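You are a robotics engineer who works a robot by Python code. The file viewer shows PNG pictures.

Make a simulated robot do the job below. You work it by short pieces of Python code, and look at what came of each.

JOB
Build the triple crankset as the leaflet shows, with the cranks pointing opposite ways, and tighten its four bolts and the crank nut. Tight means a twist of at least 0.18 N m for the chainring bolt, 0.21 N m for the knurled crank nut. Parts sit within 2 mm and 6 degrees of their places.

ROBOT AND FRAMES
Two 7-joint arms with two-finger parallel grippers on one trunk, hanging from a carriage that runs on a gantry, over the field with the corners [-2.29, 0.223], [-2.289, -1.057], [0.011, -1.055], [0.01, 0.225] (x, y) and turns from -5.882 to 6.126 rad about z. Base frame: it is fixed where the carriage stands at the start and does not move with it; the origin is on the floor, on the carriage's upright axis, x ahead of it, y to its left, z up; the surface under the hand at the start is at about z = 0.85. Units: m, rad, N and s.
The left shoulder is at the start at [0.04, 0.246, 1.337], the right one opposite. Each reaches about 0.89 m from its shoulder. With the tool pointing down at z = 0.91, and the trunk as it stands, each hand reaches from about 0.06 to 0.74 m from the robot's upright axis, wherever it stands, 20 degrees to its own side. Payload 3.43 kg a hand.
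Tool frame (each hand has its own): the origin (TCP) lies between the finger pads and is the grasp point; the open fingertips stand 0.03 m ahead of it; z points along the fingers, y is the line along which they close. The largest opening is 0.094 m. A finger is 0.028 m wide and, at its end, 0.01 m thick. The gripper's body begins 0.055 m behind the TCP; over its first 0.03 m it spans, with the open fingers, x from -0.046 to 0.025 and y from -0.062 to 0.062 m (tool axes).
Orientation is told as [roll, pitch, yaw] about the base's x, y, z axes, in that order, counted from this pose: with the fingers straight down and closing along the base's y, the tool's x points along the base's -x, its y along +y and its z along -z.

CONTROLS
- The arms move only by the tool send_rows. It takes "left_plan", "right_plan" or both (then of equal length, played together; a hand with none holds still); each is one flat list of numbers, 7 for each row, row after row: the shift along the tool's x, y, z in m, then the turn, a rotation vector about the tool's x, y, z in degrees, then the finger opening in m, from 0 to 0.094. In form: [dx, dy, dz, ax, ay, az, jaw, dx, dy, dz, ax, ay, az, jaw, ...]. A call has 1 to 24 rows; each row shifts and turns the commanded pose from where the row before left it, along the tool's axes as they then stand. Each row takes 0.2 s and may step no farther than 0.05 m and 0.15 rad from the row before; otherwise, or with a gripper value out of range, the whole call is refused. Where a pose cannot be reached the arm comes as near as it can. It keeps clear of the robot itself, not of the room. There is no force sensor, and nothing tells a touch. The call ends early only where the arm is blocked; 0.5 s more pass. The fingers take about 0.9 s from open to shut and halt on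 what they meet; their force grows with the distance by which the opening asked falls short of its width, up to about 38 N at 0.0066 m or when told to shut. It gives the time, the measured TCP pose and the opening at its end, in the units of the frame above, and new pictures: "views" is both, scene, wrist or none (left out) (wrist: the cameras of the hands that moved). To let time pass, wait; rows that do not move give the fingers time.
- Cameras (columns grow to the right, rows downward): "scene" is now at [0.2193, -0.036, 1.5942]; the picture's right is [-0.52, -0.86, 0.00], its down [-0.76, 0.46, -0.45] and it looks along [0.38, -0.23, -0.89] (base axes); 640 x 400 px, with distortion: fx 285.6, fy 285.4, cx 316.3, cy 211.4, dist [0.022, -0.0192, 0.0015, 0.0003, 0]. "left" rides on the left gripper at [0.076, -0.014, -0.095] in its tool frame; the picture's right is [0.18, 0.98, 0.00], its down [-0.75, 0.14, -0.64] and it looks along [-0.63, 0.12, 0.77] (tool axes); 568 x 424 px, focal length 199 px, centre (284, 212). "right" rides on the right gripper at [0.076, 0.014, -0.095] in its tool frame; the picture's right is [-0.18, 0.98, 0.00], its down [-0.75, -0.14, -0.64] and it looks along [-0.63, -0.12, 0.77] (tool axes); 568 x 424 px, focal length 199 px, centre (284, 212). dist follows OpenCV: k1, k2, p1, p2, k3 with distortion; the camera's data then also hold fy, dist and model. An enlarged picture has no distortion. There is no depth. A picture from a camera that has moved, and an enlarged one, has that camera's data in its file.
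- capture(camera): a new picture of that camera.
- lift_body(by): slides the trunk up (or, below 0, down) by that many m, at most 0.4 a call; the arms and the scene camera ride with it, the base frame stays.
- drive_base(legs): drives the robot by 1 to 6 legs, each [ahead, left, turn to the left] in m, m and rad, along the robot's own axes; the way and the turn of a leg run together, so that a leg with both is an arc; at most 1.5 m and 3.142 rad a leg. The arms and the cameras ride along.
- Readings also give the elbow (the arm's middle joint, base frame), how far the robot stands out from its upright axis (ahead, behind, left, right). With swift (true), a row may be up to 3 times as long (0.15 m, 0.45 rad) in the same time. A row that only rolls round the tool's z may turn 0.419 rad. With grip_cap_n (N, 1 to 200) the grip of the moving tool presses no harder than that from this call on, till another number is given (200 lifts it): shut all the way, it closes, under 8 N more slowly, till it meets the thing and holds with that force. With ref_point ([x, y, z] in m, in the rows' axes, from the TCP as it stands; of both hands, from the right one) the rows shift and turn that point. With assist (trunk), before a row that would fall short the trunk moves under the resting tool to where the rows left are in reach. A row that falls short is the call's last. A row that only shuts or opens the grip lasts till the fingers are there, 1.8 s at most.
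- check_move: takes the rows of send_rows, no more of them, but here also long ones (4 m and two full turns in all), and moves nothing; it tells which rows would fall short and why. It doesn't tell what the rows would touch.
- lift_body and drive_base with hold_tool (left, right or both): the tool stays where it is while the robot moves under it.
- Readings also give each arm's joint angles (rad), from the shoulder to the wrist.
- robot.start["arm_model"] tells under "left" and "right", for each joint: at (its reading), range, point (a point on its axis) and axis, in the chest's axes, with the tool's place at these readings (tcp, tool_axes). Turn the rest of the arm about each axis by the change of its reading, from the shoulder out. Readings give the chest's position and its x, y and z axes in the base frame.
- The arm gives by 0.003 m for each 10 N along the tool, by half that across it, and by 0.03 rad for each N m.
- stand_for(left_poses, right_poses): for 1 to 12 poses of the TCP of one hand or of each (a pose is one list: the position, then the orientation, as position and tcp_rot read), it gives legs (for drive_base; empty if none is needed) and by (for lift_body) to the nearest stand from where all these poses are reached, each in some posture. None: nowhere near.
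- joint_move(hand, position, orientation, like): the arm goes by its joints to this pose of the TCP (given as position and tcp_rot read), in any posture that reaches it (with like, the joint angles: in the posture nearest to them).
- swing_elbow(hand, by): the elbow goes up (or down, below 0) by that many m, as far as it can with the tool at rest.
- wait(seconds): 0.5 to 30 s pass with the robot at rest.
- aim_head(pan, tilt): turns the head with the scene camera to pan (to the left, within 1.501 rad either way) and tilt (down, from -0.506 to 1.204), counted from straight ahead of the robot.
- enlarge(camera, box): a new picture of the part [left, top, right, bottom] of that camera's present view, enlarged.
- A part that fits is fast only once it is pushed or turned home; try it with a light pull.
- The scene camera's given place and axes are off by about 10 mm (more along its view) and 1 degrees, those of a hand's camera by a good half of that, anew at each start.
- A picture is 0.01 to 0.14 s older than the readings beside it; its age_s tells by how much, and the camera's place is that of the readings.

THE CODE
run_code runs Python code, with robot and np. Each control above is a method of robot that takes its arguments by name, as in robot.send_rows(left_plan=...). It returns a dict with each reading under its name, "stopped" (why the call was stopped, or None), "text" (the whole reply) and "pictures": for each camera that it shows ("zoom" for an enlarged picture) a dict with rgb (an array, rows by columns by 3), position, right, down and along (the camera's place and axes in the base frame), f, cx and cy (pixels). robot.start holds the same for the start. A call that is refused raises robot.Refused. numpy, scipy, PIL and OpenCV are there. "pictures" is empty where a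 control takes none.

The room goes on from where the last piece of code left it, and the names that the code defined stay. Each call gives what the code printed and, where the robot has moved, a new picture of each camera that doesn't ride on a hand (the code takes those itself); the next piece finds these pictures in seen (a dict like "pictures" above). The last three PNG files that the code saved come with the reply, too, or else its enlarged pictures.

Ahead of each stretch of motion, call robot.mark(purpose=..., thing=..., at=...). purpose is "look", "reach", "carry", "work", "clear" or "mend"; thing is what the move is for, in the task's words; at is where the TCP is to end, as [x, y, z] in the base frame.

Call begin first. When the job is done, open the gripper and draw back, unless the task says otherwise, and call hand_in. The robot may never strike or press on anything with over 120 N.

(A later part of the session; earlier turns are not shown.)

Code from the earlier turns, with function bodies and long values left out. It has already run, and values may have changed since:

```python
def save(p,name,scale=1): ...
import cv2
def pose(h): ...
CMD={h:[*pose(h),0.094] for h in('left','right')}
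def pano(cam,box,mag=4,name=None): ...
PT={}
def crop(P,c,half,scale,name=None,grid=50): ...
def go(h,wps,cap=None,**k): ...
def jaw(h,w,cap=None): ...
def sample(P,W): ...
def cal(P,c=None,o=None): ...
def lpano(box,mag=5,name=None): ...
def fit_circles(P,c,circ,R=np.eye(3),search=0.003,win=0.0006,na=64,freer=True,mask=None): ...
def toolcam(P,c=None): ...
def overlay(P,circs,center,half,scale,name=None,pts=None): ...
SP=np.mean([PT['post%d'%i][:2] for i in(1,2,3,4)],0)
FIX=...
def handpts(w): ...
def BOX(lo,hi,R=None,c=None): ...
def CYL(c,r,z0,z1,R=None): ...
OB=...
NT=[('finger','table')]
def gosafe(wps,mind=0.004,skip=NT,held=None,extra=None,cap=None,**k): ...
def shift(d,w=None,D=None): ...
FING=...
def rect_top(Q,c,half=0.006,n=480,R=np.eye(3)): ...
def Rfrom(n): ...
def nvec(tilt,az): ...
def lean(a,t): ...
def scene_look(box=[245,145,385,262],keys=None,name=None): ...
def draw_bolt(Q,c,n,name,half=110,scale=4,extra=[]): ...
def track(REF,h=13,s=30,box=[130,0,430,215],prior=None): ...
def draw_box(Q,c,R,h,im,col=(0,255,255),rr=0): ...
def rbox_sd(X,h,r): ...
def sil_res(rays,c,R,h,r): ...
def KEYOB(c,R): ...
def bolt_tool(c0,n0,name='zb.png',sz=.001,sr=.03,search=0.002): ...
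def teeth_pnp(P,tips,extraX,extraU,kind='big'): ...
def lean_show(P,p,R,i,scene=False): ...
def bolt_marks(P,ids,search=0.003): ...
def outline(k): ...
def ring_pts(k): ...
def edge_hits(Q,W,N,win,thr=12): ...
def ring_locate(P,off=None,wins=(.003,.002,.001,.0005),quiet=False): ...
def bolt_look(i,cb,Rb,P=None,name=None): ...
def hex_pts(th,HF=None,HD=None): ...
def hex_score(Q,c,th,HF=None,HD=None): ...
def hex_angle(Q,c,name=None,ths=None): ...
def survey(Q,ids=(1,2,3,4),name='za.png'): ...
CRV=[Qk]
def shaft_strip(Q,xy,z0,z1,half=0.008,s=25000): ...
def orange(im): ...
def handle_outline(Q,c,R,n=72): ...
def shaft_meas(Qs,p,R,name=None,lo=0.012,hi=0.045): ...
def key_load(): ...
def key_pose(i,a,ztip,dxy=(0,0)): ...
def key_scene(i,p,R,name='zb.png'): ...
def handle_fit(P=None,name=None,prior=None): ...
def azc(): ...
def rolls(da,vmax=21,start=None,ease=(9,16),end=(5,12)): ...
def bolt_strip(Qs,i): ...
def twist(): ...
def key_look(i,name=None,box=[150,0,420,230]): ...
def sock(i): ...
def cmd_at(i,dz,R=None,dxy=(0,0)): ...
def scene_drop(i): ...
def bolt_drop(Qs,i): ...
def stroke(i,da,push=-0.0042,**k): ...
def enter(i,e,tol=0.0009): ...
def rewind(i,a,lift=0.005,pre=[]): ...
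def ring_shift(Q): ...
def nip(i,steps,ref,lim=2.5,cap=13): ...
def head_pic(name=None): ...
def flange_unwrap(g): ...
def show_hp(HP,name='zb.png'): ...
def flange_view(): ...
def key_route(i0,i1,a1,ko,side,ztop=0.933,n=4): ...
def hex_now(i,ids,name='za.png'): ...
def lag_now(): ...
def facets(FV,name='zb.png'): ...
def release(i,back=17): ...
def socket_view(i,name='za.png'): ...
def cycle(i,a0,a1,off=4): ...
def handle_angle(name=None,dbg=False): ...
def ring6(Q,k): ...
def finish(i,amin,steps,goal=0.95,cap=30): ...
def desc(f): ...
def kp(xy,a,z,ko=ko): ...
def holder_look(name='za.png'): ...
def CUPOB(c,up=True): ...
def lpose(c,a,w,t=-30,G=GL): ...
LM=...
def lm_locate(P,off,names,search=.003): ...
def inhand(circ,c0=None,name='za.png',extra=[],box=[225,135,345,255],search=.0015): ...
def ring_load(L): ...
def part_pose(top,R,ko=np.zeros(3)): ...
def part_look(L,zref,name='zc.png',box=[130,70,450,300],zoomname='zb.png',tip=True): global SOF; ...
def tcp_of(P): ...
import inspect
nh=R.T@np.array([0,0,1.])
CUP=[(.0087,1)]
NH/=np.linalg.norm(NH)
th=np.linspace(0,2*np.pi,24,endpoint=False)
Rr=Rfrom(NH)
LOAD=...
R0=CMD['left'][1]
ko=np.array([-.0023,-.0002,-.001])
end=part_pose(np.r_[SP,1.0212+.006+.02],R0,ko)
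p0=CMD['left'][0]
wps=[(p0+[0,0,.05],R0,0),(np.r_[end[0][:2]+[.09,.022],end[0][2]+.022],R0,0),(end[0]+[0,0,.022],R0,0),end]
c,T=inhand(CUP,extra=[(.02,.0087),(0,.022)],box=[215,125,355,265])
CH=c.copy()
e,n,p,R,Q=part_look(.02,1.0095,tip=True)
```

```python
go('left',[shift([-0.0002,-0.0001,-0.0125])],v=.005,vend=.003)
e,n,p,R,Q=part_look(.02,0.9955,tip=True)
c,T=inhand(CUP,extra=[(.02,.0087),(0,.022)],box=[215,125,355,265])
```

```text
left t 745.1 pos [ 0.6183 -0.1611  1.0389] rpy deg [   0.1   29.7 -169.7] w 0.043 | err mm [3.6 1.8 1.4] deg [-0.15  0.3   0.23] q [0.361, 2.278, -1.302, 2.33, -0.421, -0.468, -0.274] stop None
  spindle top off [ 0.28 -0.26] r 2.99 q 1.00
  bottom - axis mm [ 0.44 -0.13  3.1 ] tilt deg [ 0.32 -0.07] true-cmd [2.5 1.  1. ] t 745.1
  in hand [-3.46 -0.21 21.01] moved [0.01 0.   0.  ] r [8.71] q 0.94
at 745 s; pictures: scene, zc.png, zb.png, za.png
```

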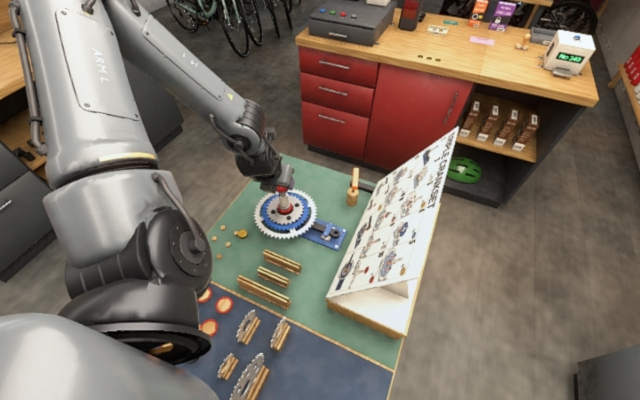

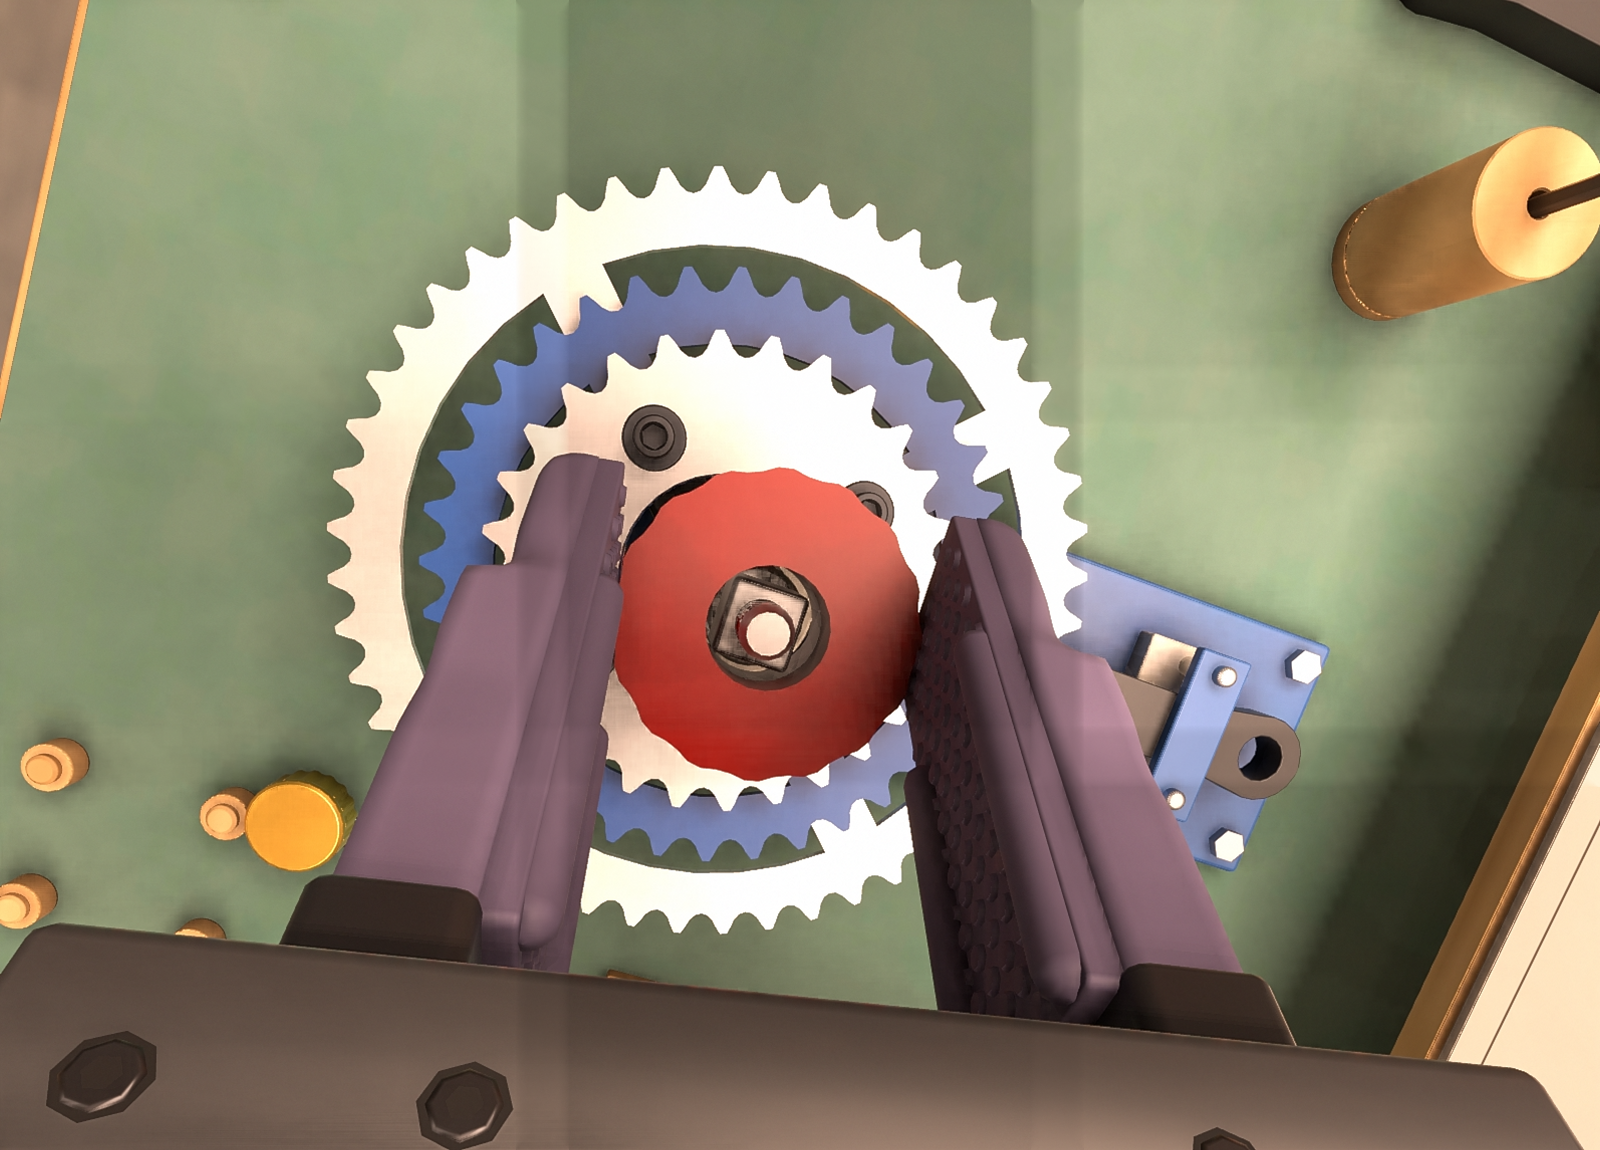

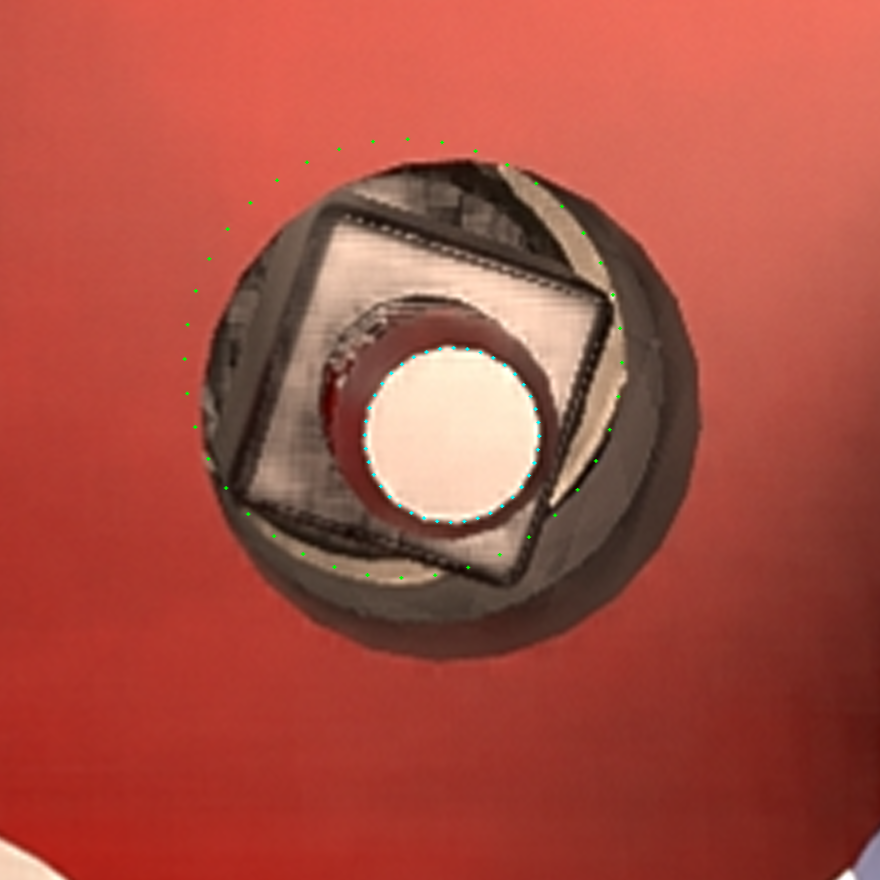

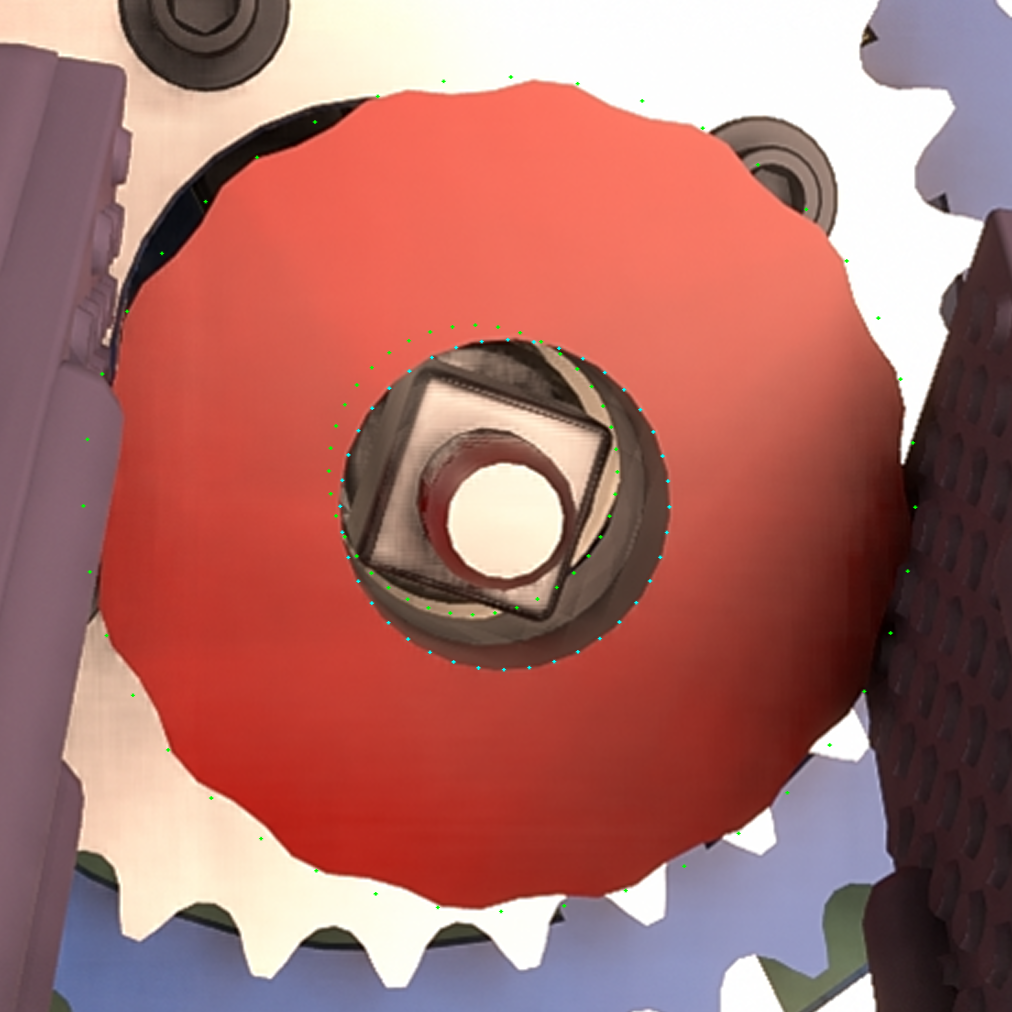

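```python
go('left',[shift([-0.0002,0.0,-0.008])],v=.005,vend=.003)
e,n,p,R,Q=part_look(.02,0.9753,tip=True)
c,T=inhand(CUP,extra=[(.02,.0087),(0,.022)],box=[215,125,355,265])
```

```text
left t 746.0 pos [ 0.618  -0.1615  1.0307] rpy deg [   0.4   29.9 -169.8] w 0.043 | err mm [3.5 1.4 1.2] deg [-0.37  0.09  0.03] q [0.36, 2.257, -1.319, 2.321, -0.401, -0.487, -0.286] stop None
  spindle top off [ 0.22 -0.23] r 2.99 q 1.00
  bottom - axis mm [ 0.19 -0.33 15.23] tilt deg [0.23 0.08] true-cmd [2.3 0.9 0.9] t 746.0
  in hand [-3.46 -0.21 21.01] moved [0.01 0.   0.01] r [8.7] q 0.95
at 746 s; pictures: scene, zc.png, zb.png, za.png
```

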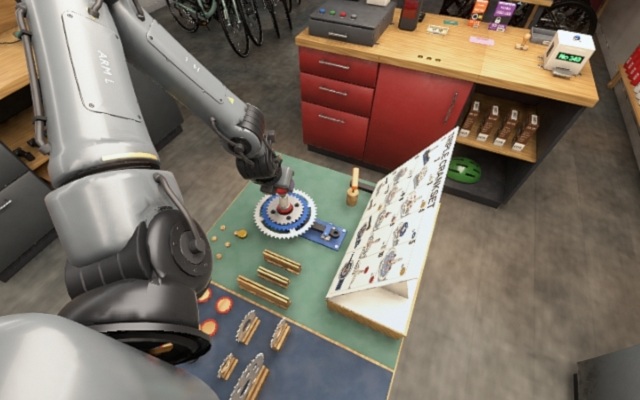

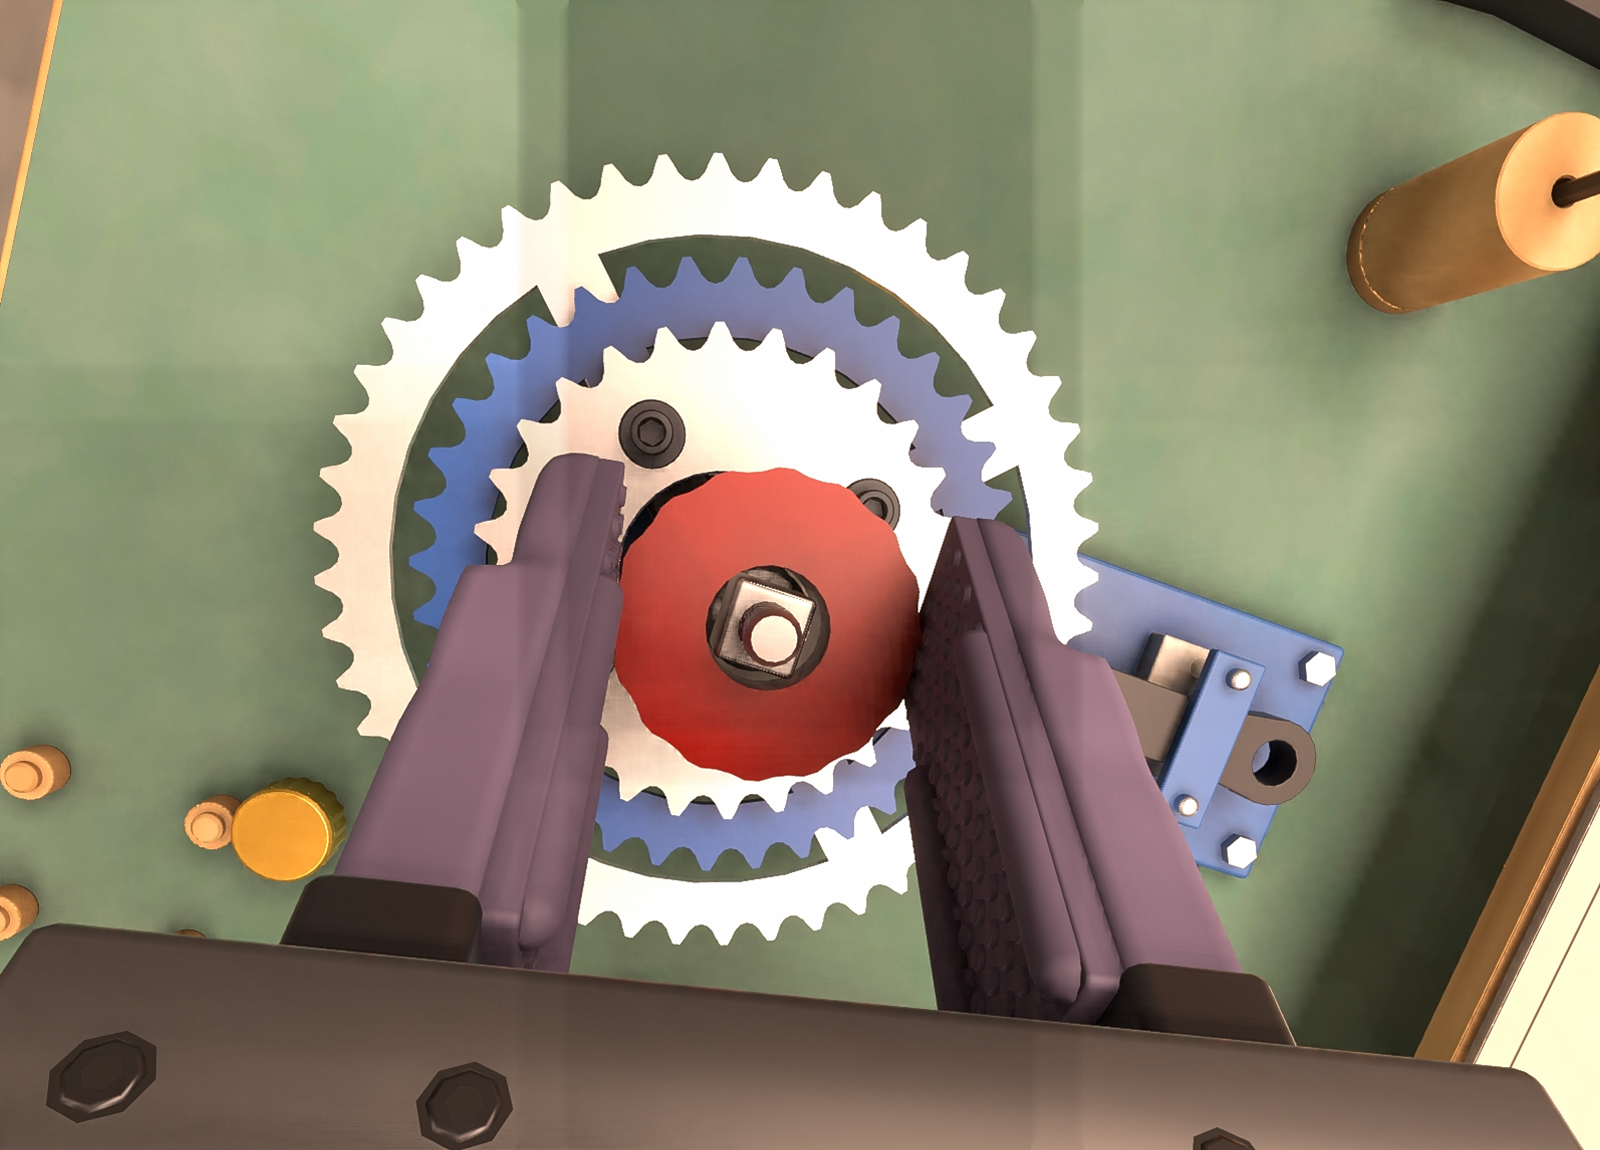

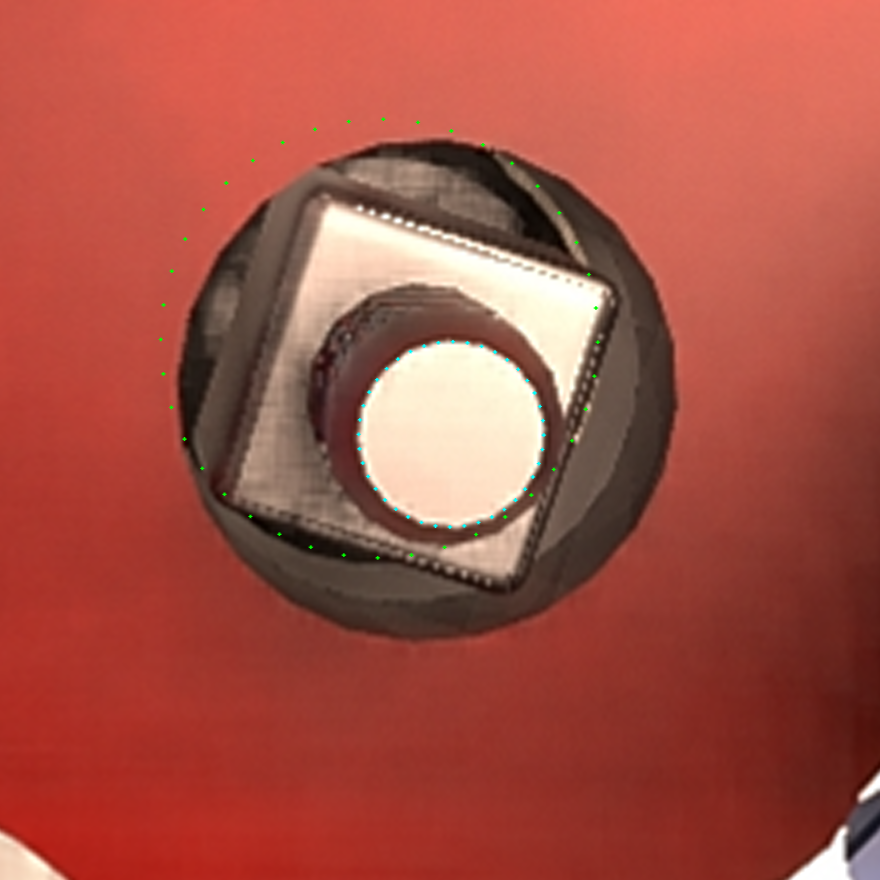

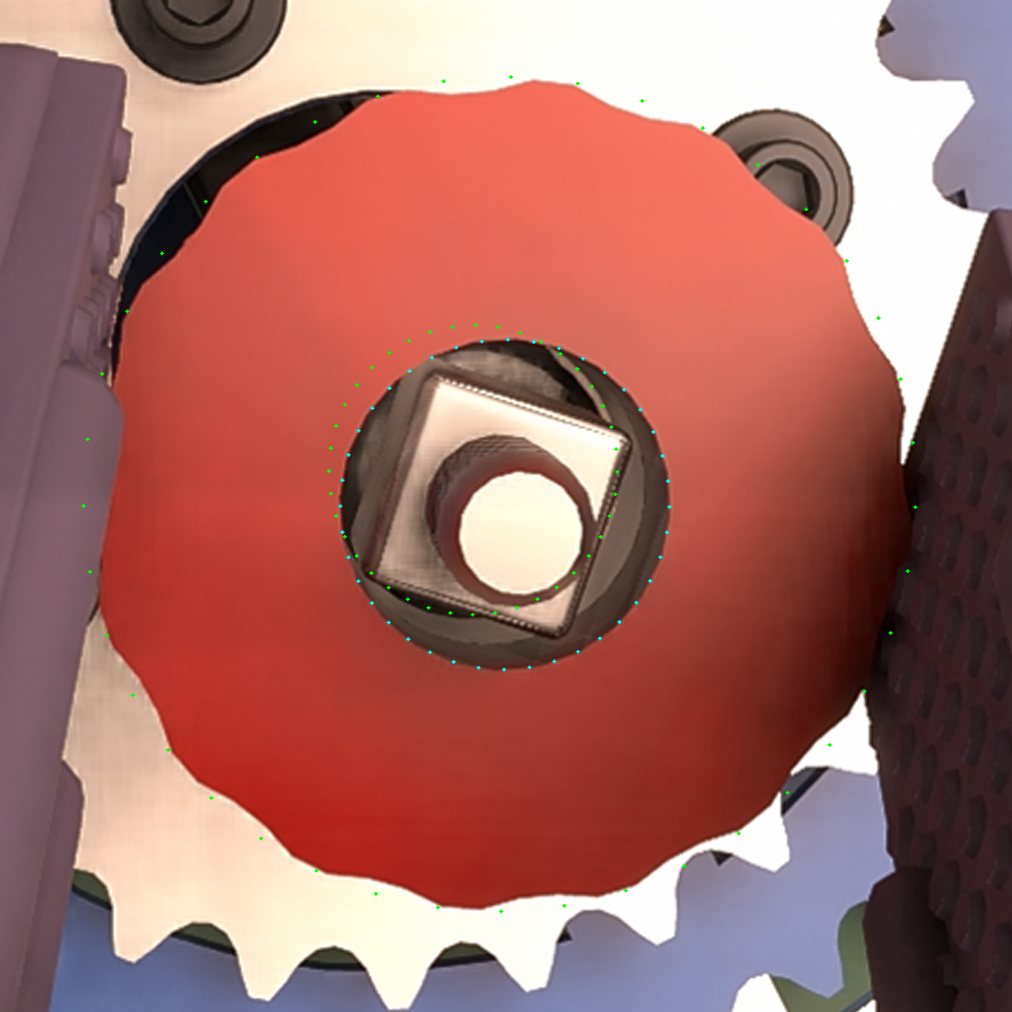

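```python
go('left',[shift([0.0,0.0002,-0.0178])],v=.007,vend=.002)
e,n,p,R,Q=part_look(.02,0.9753,tip=True)
c,T=inhand(CUP,extra=[(.02,.0087),(0,.022)],box=[215,125,355,265])
print('top z',(p+R@CH)[2])
```

```text
left t 747.2 pos [ 0.618  -0.1612  1.0153] rpy deg [   0.3   30.  -169.7] w 0.043 | err mm [3.5 1.5 3.6] deg [-0.24 -0.07  0.2 ] q [0.351, 2.21, -1.342, 2.302, -0.377, -0.525, -0.298] stop None
  spindle top off [ 0.26 -0.18] r 2.99 q 1.00
  bottom - axis mm [ 0.4  -0.11 -0.22] tilt deg [0.07 0.03] true-cmd [2.4 0.9 3.3] t 747.2
  in hand [-3.51 -0.06 20.98] moved [-0.04  0.16 -0.02] r [8.68] q 0.67
top z 0.9950838906666252
at 747 s; pictures: scene, zc.png, zb.png, za.png
```

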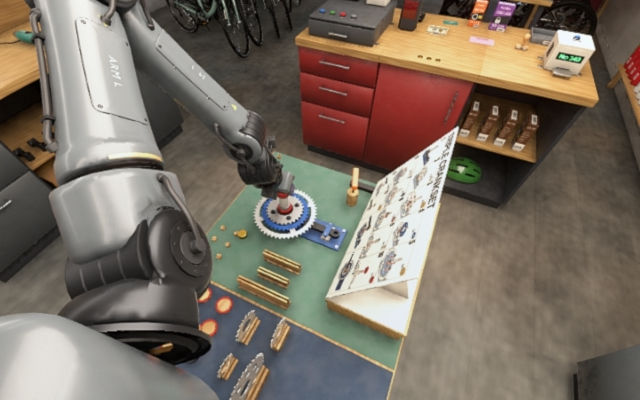

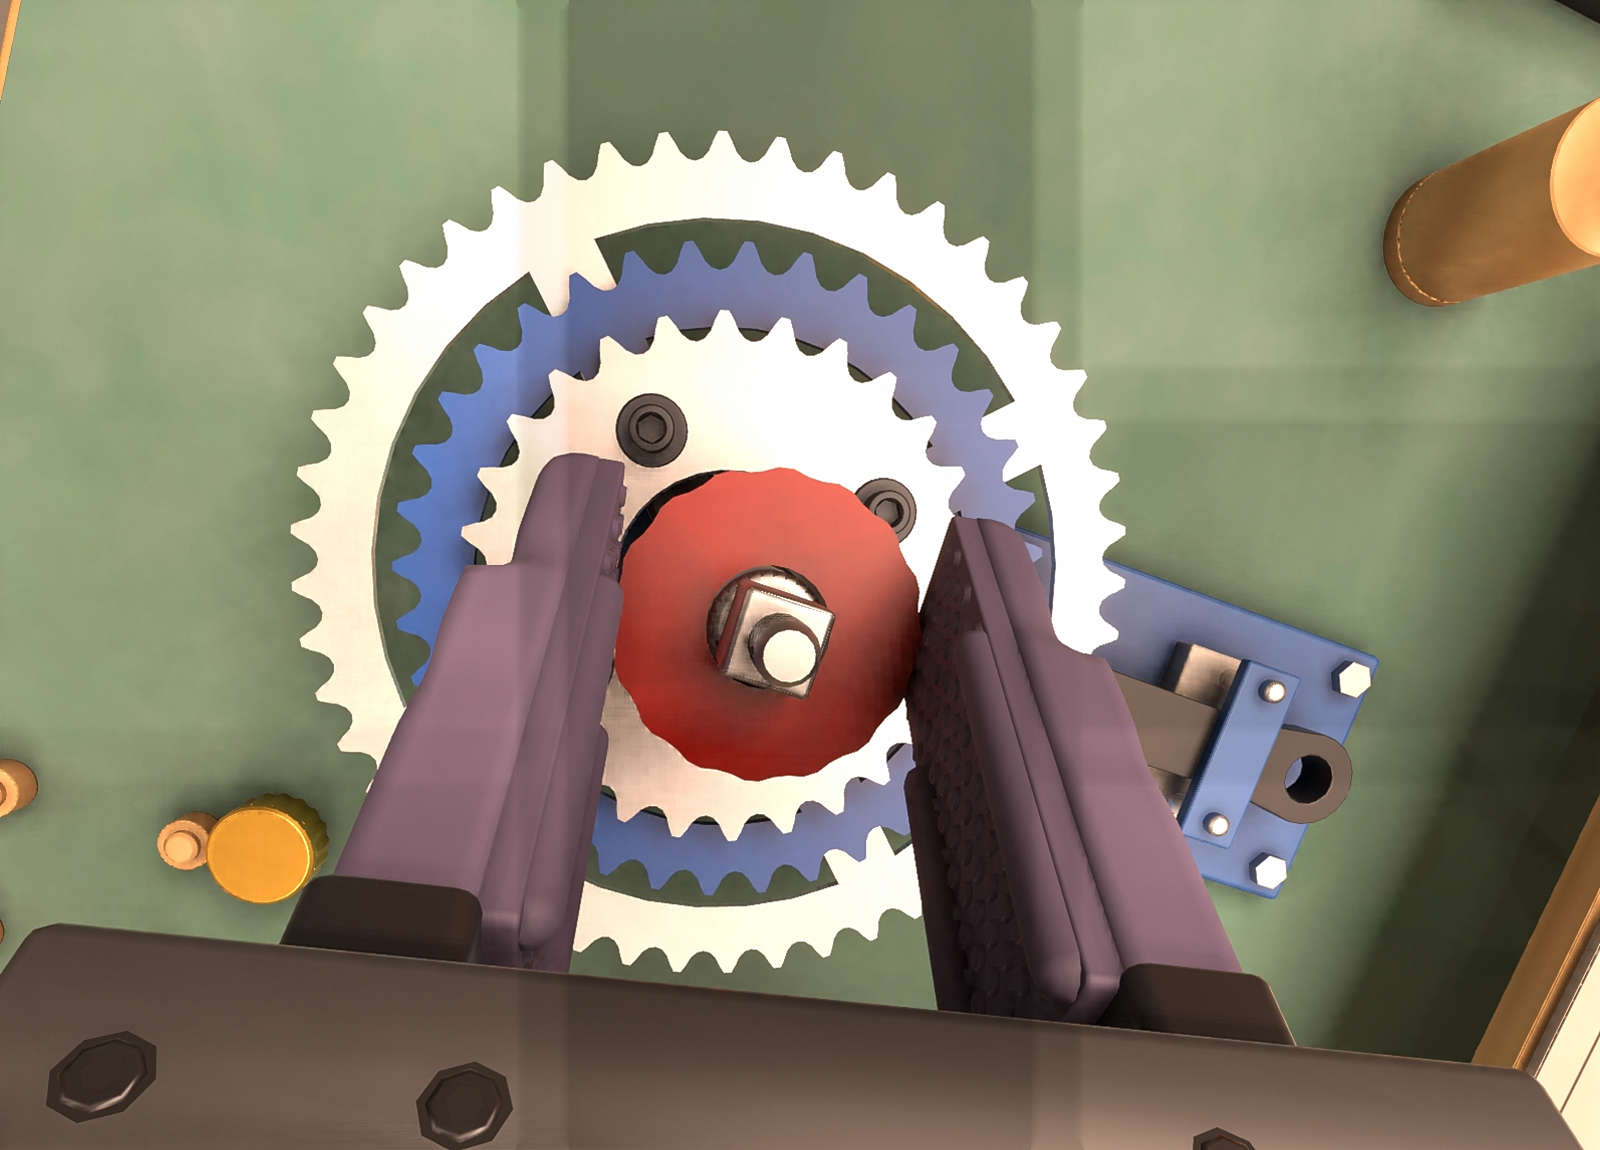

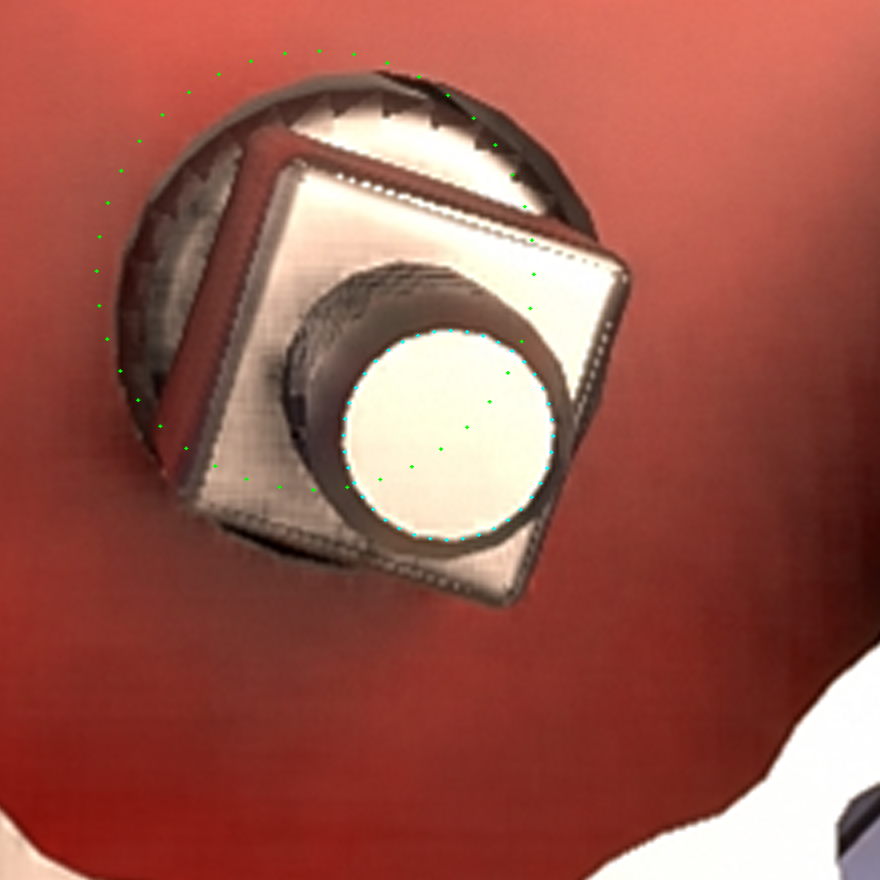

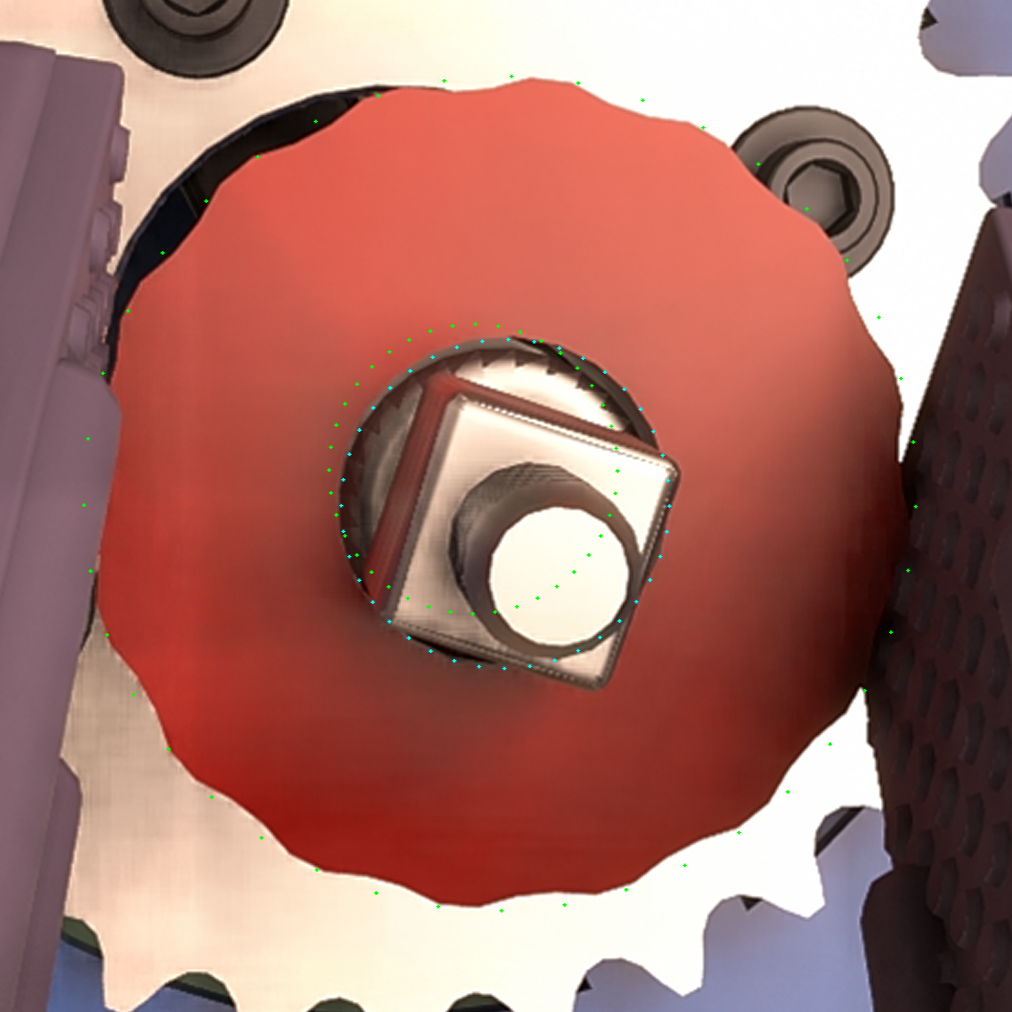

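```python
OB['cupBseat']=CUPOB(np.r_[SP,.9953],up=False)
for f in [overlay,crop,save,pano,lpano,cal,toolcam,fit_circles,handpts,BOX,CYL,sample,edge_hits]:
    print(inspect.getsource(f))
for k in ['easel','board','holder','key','crankL','table','clamp']:
    f=OB[k];print(k,[ (np.round(c.cell_contents,4) if isinstance(c.cell_contents,(np.ndarray,float,tuple,list)) else c.cell_contents) for c in (f.__closure__ or [])], f.__code__.co_freevars)
for i,Q in enumerate(CRV):
    print(i,Q['position'],Q['rgb'].shape,Q.keys())
    im=Q['rgb'];s=min(1,1600/im.shape[1]);save(cv2.resize(im,None,fx=s,fy=s,interpolation=cv2.INTER_AREA),'cr%d.png'%i)
```

```text
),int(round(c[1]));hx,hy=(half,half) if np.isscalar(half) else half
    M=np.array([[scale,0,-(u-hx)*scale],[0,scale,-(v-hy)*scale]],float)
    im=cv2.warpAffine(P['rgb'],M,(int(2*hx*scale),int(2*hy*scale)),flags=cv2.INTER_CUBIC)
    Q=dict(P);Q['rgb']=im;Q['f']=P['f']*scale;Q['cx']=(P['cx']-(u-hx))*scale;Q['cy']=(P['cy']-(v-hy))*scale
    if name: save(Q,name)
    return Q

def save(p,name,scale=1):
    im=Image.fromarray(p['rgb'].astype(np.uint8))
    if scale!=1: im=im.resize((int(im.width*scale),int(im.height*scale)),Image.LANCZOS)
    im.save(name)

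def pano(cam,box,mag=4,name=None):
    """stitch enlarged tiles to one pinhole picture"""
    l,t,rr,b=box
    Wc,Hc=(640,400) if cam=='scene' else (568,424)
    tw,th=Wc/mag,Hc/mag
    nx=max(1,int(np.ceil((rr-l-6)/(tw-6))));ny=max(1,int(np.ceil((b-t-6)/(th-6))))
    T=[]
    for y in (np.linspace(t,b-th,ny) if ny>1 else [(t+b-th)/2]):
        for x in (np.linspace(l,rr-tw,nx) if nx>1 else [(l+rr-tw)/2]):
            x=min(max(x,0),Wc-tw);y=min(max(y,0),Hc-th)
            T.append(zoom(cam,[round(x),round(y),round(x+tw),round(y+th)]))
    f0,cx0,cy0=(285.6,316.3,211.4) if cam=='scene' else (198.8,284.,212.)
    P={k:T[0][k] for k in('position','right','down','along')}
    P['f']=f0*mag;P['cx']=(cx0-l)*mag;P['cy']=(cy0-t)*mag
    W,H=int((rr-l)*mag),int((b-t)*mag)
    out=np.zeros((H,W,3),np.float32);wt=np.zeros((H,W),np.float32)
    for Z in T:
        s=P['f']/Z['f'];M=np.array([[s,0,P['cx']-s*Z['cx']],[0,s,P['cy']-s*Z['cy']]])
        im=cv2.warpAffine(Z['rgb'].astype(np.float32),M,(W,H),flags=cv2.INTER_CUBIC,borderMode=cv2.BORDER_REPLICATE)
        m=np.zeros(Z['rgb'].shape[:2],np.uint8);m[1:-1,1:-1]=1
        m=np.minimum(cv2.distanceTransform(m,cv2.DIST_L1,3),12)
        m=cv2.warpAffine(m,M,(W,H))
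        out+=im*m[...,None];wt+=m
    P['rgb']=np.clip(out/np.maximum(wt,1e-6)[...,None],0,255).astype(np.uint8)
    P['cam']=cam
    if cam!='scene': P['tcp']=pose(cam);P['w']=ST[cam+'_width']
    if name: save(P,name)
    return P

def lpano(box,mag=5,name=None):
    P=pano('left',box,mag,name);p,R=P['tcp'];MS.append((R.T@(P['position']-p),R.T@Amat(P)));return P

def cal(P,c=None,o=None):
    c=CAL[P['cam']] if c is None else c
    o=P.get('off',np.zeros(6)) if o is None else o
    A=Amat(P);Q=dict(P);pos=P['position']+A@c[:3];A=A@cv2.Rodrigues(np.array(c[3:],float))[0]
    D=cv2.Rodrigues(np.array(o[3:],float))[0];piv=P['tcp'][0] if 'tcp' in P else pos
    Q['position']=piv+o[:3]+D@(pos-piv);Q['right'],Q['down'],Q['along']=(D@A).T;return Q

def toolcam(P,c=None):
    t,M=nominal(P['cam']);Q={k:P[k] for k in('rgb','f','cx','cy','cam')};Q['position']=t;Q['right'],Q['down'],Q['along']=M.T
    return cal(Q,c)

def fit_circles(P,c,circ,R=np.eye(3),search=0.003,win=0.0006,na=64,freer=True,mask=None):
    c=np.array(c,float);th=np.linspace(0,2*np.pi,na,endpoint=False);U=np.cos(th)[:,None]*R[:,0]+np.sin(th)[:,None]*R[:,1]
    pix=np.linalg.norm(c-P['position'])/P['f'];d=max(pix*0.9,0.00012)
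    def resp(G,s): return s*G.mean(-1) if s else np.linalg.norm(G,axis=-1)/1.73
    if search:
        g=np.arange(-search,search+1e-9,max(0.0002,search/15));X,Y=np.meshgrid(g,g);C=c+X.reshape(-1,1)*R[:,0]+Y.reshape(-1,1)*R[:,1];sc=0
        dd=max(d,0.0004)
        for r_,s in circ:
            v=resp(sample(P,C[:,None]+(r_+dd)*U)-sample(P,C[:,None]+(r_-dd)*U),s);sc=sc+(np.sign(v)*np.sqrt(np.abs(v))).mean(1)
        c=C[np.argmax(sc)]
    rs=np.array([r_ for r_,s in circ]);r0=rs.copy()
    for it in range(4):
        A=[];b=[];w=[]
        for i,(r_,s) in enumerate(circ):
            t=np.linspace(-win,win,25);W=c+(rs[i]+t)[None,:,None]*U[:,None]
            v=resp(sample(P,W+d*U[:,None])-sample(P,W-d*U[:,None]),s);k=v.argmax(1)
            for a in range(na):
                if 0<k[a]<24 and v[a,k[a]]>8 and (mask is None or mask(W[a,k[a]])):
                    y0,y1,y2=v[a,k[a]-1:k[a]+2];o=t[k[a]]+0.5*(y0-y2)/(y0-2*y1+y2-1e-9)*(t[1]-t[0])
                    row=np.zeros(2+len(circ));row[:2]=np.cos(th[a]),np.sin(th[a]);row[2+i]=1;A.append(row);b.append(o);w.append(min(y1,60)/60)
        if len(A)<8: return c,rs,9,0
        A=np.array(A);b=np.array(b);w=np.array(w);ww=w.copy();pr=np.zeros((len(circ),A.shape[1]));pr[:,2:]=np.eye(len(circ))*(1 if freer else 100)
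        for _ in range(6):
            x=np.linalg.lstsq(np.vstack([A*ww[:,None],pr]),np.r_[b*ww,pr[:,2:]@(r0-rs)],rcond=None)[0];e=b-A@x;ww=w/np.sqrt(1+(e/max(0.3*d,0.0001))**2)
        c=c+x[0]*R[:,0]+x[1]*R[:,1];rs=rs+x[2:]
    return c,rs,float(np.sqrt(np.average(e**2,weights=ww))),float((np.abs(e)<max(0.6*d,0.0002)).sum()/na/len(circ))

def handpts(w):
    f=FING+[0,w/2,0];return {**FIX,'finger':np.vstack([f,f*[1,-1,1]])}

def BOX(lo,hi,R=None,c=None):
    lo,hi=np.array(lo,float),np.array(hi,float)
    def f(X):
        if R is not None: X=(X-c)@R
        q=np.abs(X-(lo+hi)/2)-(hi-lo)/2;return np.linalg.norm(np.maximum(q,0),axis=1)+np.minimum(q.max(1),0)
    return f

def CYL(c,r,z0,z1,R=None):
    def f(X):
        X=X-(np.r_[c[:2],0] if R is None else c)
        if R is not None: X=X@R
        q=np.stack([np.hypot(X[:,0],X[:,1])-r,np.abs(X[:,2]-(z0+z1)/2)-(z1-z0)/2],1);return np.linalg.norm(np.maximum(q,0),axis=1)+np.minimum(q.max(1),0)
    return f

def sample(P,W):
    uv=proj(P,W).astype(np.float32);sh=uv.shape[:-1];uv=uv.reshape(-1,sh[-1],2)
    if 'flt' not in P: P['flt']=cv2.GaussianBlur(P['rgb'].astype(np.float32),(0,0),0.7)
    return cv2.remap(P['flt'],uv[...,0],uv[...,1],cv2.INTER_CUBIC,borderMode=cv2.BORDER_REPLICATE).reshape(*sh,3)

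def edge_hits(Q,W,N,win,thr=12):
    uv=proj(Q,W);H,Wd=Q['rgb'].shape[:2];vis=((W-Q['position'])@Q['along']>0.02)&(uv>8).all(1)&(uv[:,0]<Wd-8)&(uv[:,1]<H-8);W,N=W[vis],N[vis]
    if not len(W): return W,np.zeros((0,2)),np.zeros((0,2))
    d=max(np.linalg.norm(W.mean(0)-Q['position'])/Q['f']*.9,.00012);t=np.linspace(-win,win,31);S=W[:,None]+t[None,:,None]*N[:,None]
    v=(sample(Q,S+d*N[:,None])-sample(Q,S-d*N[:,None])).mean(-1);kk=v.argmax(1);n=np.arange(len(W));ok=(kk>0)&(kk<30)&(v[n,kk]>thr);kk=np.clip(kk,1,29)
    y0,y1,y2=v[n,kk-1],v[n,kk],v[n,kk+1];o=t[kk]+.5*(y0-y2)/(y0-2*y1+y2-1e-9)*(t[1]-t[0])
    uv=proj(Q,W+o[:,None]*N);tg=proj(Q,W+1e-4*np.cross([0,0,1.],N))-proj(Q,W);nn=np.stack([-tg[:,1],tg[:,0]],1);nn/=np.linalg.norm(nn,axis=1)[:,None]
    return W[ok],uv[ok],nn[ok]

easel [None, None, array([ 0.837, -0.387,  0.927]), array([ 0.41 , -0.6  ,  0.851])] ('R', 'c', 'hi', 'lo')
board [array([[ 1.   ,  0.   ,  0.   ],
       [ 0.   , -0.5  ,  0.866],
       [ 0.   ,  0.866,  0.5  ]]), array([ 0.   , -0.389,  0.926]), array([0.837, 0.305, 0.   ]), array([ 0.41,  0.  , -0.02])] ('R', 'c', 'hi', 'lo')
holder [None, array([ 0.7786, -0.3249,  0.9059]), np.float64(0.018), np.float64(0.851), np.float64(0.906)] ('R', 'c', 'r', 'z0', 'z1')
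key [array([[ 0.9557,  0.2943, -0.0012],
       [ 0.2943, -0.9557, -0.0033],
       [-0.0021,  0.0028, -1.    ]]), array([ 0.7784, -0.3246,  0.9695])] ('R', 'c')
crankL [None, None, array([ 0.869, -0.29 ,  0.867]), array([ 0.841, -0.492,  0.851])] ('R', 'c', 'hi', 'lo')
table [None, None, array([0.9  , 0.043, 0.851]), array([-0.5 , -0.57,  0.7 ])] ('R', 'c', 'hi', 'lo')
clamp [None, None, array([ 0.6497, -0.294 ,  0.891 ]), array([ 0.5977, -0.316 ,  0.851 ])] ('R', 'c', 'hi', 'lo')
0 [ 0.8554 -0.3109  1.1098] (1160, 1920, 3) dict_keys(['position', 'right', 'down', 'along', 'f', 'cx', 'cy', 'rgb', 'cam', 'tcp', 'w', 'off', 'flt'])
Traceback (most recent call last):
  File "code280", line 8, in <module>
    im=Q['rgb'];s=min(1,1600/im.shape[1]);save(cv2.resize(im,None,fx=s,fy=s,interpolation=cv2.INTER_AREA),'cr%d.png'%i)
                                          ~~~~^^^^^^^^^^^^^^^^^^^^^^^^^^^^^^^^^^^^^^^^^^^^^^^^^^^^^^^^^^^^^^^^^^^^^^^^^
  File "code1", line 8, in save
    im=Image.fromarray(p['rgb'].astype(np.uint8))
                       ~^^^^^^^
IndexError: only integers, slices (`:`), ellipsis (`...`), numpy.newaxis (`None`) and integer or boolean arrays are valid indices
at 747 s; pictures: none, as the robot has not moved
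```

```python
for i,Q in enumerate(CRV):
    print(i,Q['position'],Q['rgb'].shape)
    save(Q,'cr%d.png'%i,scale=min(1,1600/Q['rgb'].shape[1]))
PS=pano('scene',[300,115,470,260],6,'cs.png')
print({k:(v.min(0).round(3),v.max(0).round(3),len(v)) for k,v in FIX.items()}, FING.min(0),FING.max(0),NT,PT)
```

```text
0 [ 0.8554 -0.3109  1.1098] (1160, 1920, 3)
1 [ 0.8455 -0.2861  1.1278] (1200, 1840, 3)
{'body': (array([-0.026, -0.048, -0.112]), array([ 0.026,  0.048, -0.057]), 1124), 'bump': (array([-0.047, -0.028, -0.112]), array([-0.025,  0.028, -0.055]), 530), 'wrist': (array([-0.056, -0.056, -0.25 ]), array([ 0.056,  0.056, -0.118]), 435), 'cam': (array([ 0.061, -0.035, -0.129]), array([ 0.11 ,  0.003, -0.085]), 242), 'bracket': (array([ 0.028, -0.023, -0.136]), array([ 0.082,  0.005, -0.102]), 500)} [-0.016  0.    -0.07 ] [0.016 0.016 0.03 ] [('finger', 'table')] {'pA1': array([0.5086, 0.0047, 0.8602]), 'pA2': array([0.4646, 0.0047, 0.8602]), 'pA3': array([0.4207, 0.0044, 0.8602]), 'pA4': array([0.3771, 0.0048, 0.8602]), 'pB1': array([ 0.5087, -0.0454,  0.8602]), 'pB2': array([ 0.4647, -0.0451,  0.8603]), 'pB3': array([ 0.4211, -0.0453,  0.8602]), 'pB4': array([ 0.3771, -0.0456,  0.8602]), 'nut': array([ 0.5132, -0.0658,  0.8636]), 'post1': array([ 0.6505, -0.1332,  0.909 ]), 'post2': array([ 0.5969, -0.1333,  0.909 ]), 'post3': array([ 0.5969, -0.1869,  0.909 ]), 'post4': array([ 0.6505, -0.1869,  0.909 ]), 'spin': array([ 0.6238, -0.16  ,  1.0212]), 'pb1': array([ 0.5927, -0.1242,  0.8631]), 'pb2': array([ 0.6544, -0.1242,  0.8632]), 'pb3': array([ 0.5928, -0.3459,  0.8632]), 'pb4': array([ 0.6547, -0.3459,  0.8632]), 'hole': array([ 0.6239, -0.33  ,  0.883 ]), 'cl1': array([ 0.6047, -0.3049,  0.8909]), 'cl2': array([ 0.6426, -0.3048,  0.8909]), 'cupA': array([ 0.814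 , -0.232 ,  0.8713]), 'cupB': array([ 0.8189, -0.1104,  0.8713]), 'crhole': array([ 0.8548, -0.3028,  0.8672]), 'keyh': array([ 0.7786, -0.3249,  0.9059]), 'bolt1': array([ 0.7047, -0.0569,  0.8672]), 'bolt2': array([ 0.7842, -0.1682,  0.8672]), 'bolt3': array([ 0.7616, -0.281 ,  0.8672]), 'bolt4': array([ 0.6946, -0.2982,  0.8637]), 't1': array([0.8683, 0.0046, 0.8648]), 't2': array([0.8263, 0.0046, 0.8648]), 't3': array([0.7843, 0.0046, 0.8648]), 't4': array([0.7423, 0.0046, 0.8648]), 'sleeve_42': array([ 0.6064, -0.0844,  0.8948]), 'sleeve': array([ 0.8104, -0.0424,  0.895 ]), 'sp_h_43': array([ 0.7069, -0.0956,  0.8561]), 'sp_e_44': array([ 0.6922, -0.1798,  0.8561]), 'sp_a_45': array([ 0.5456, -0.1452,  0.8561]), 'sp_b_46': array([ 0.548 , -0.2229,  0.8561]), 'sp_d_47': array([0.6947, 0.0031, 0.8562]), 'sp_e_47': array([ 0.7561, -0.114 ,  0.8561]), 'sp_c_47': array([ 0.5678, -0.0187,  0.8559]), 'sp_h_47': array([ 0.7529, -0.0691,  0.8561]), 'sp_f_47': array([ 0.4361, -0.0909,  0.856 ]), 'sp_b_47': array([ 0.5416, -0.2818,  0.8561]), 'sp_a_47': array([ 0.5412, -0.3228,  0.8561]), 'sp_g_47': array([ 0.3301, -0.2067,  0.8561])}
at 747 s; pictures: cr0.png, cr1.png, cs.png
```

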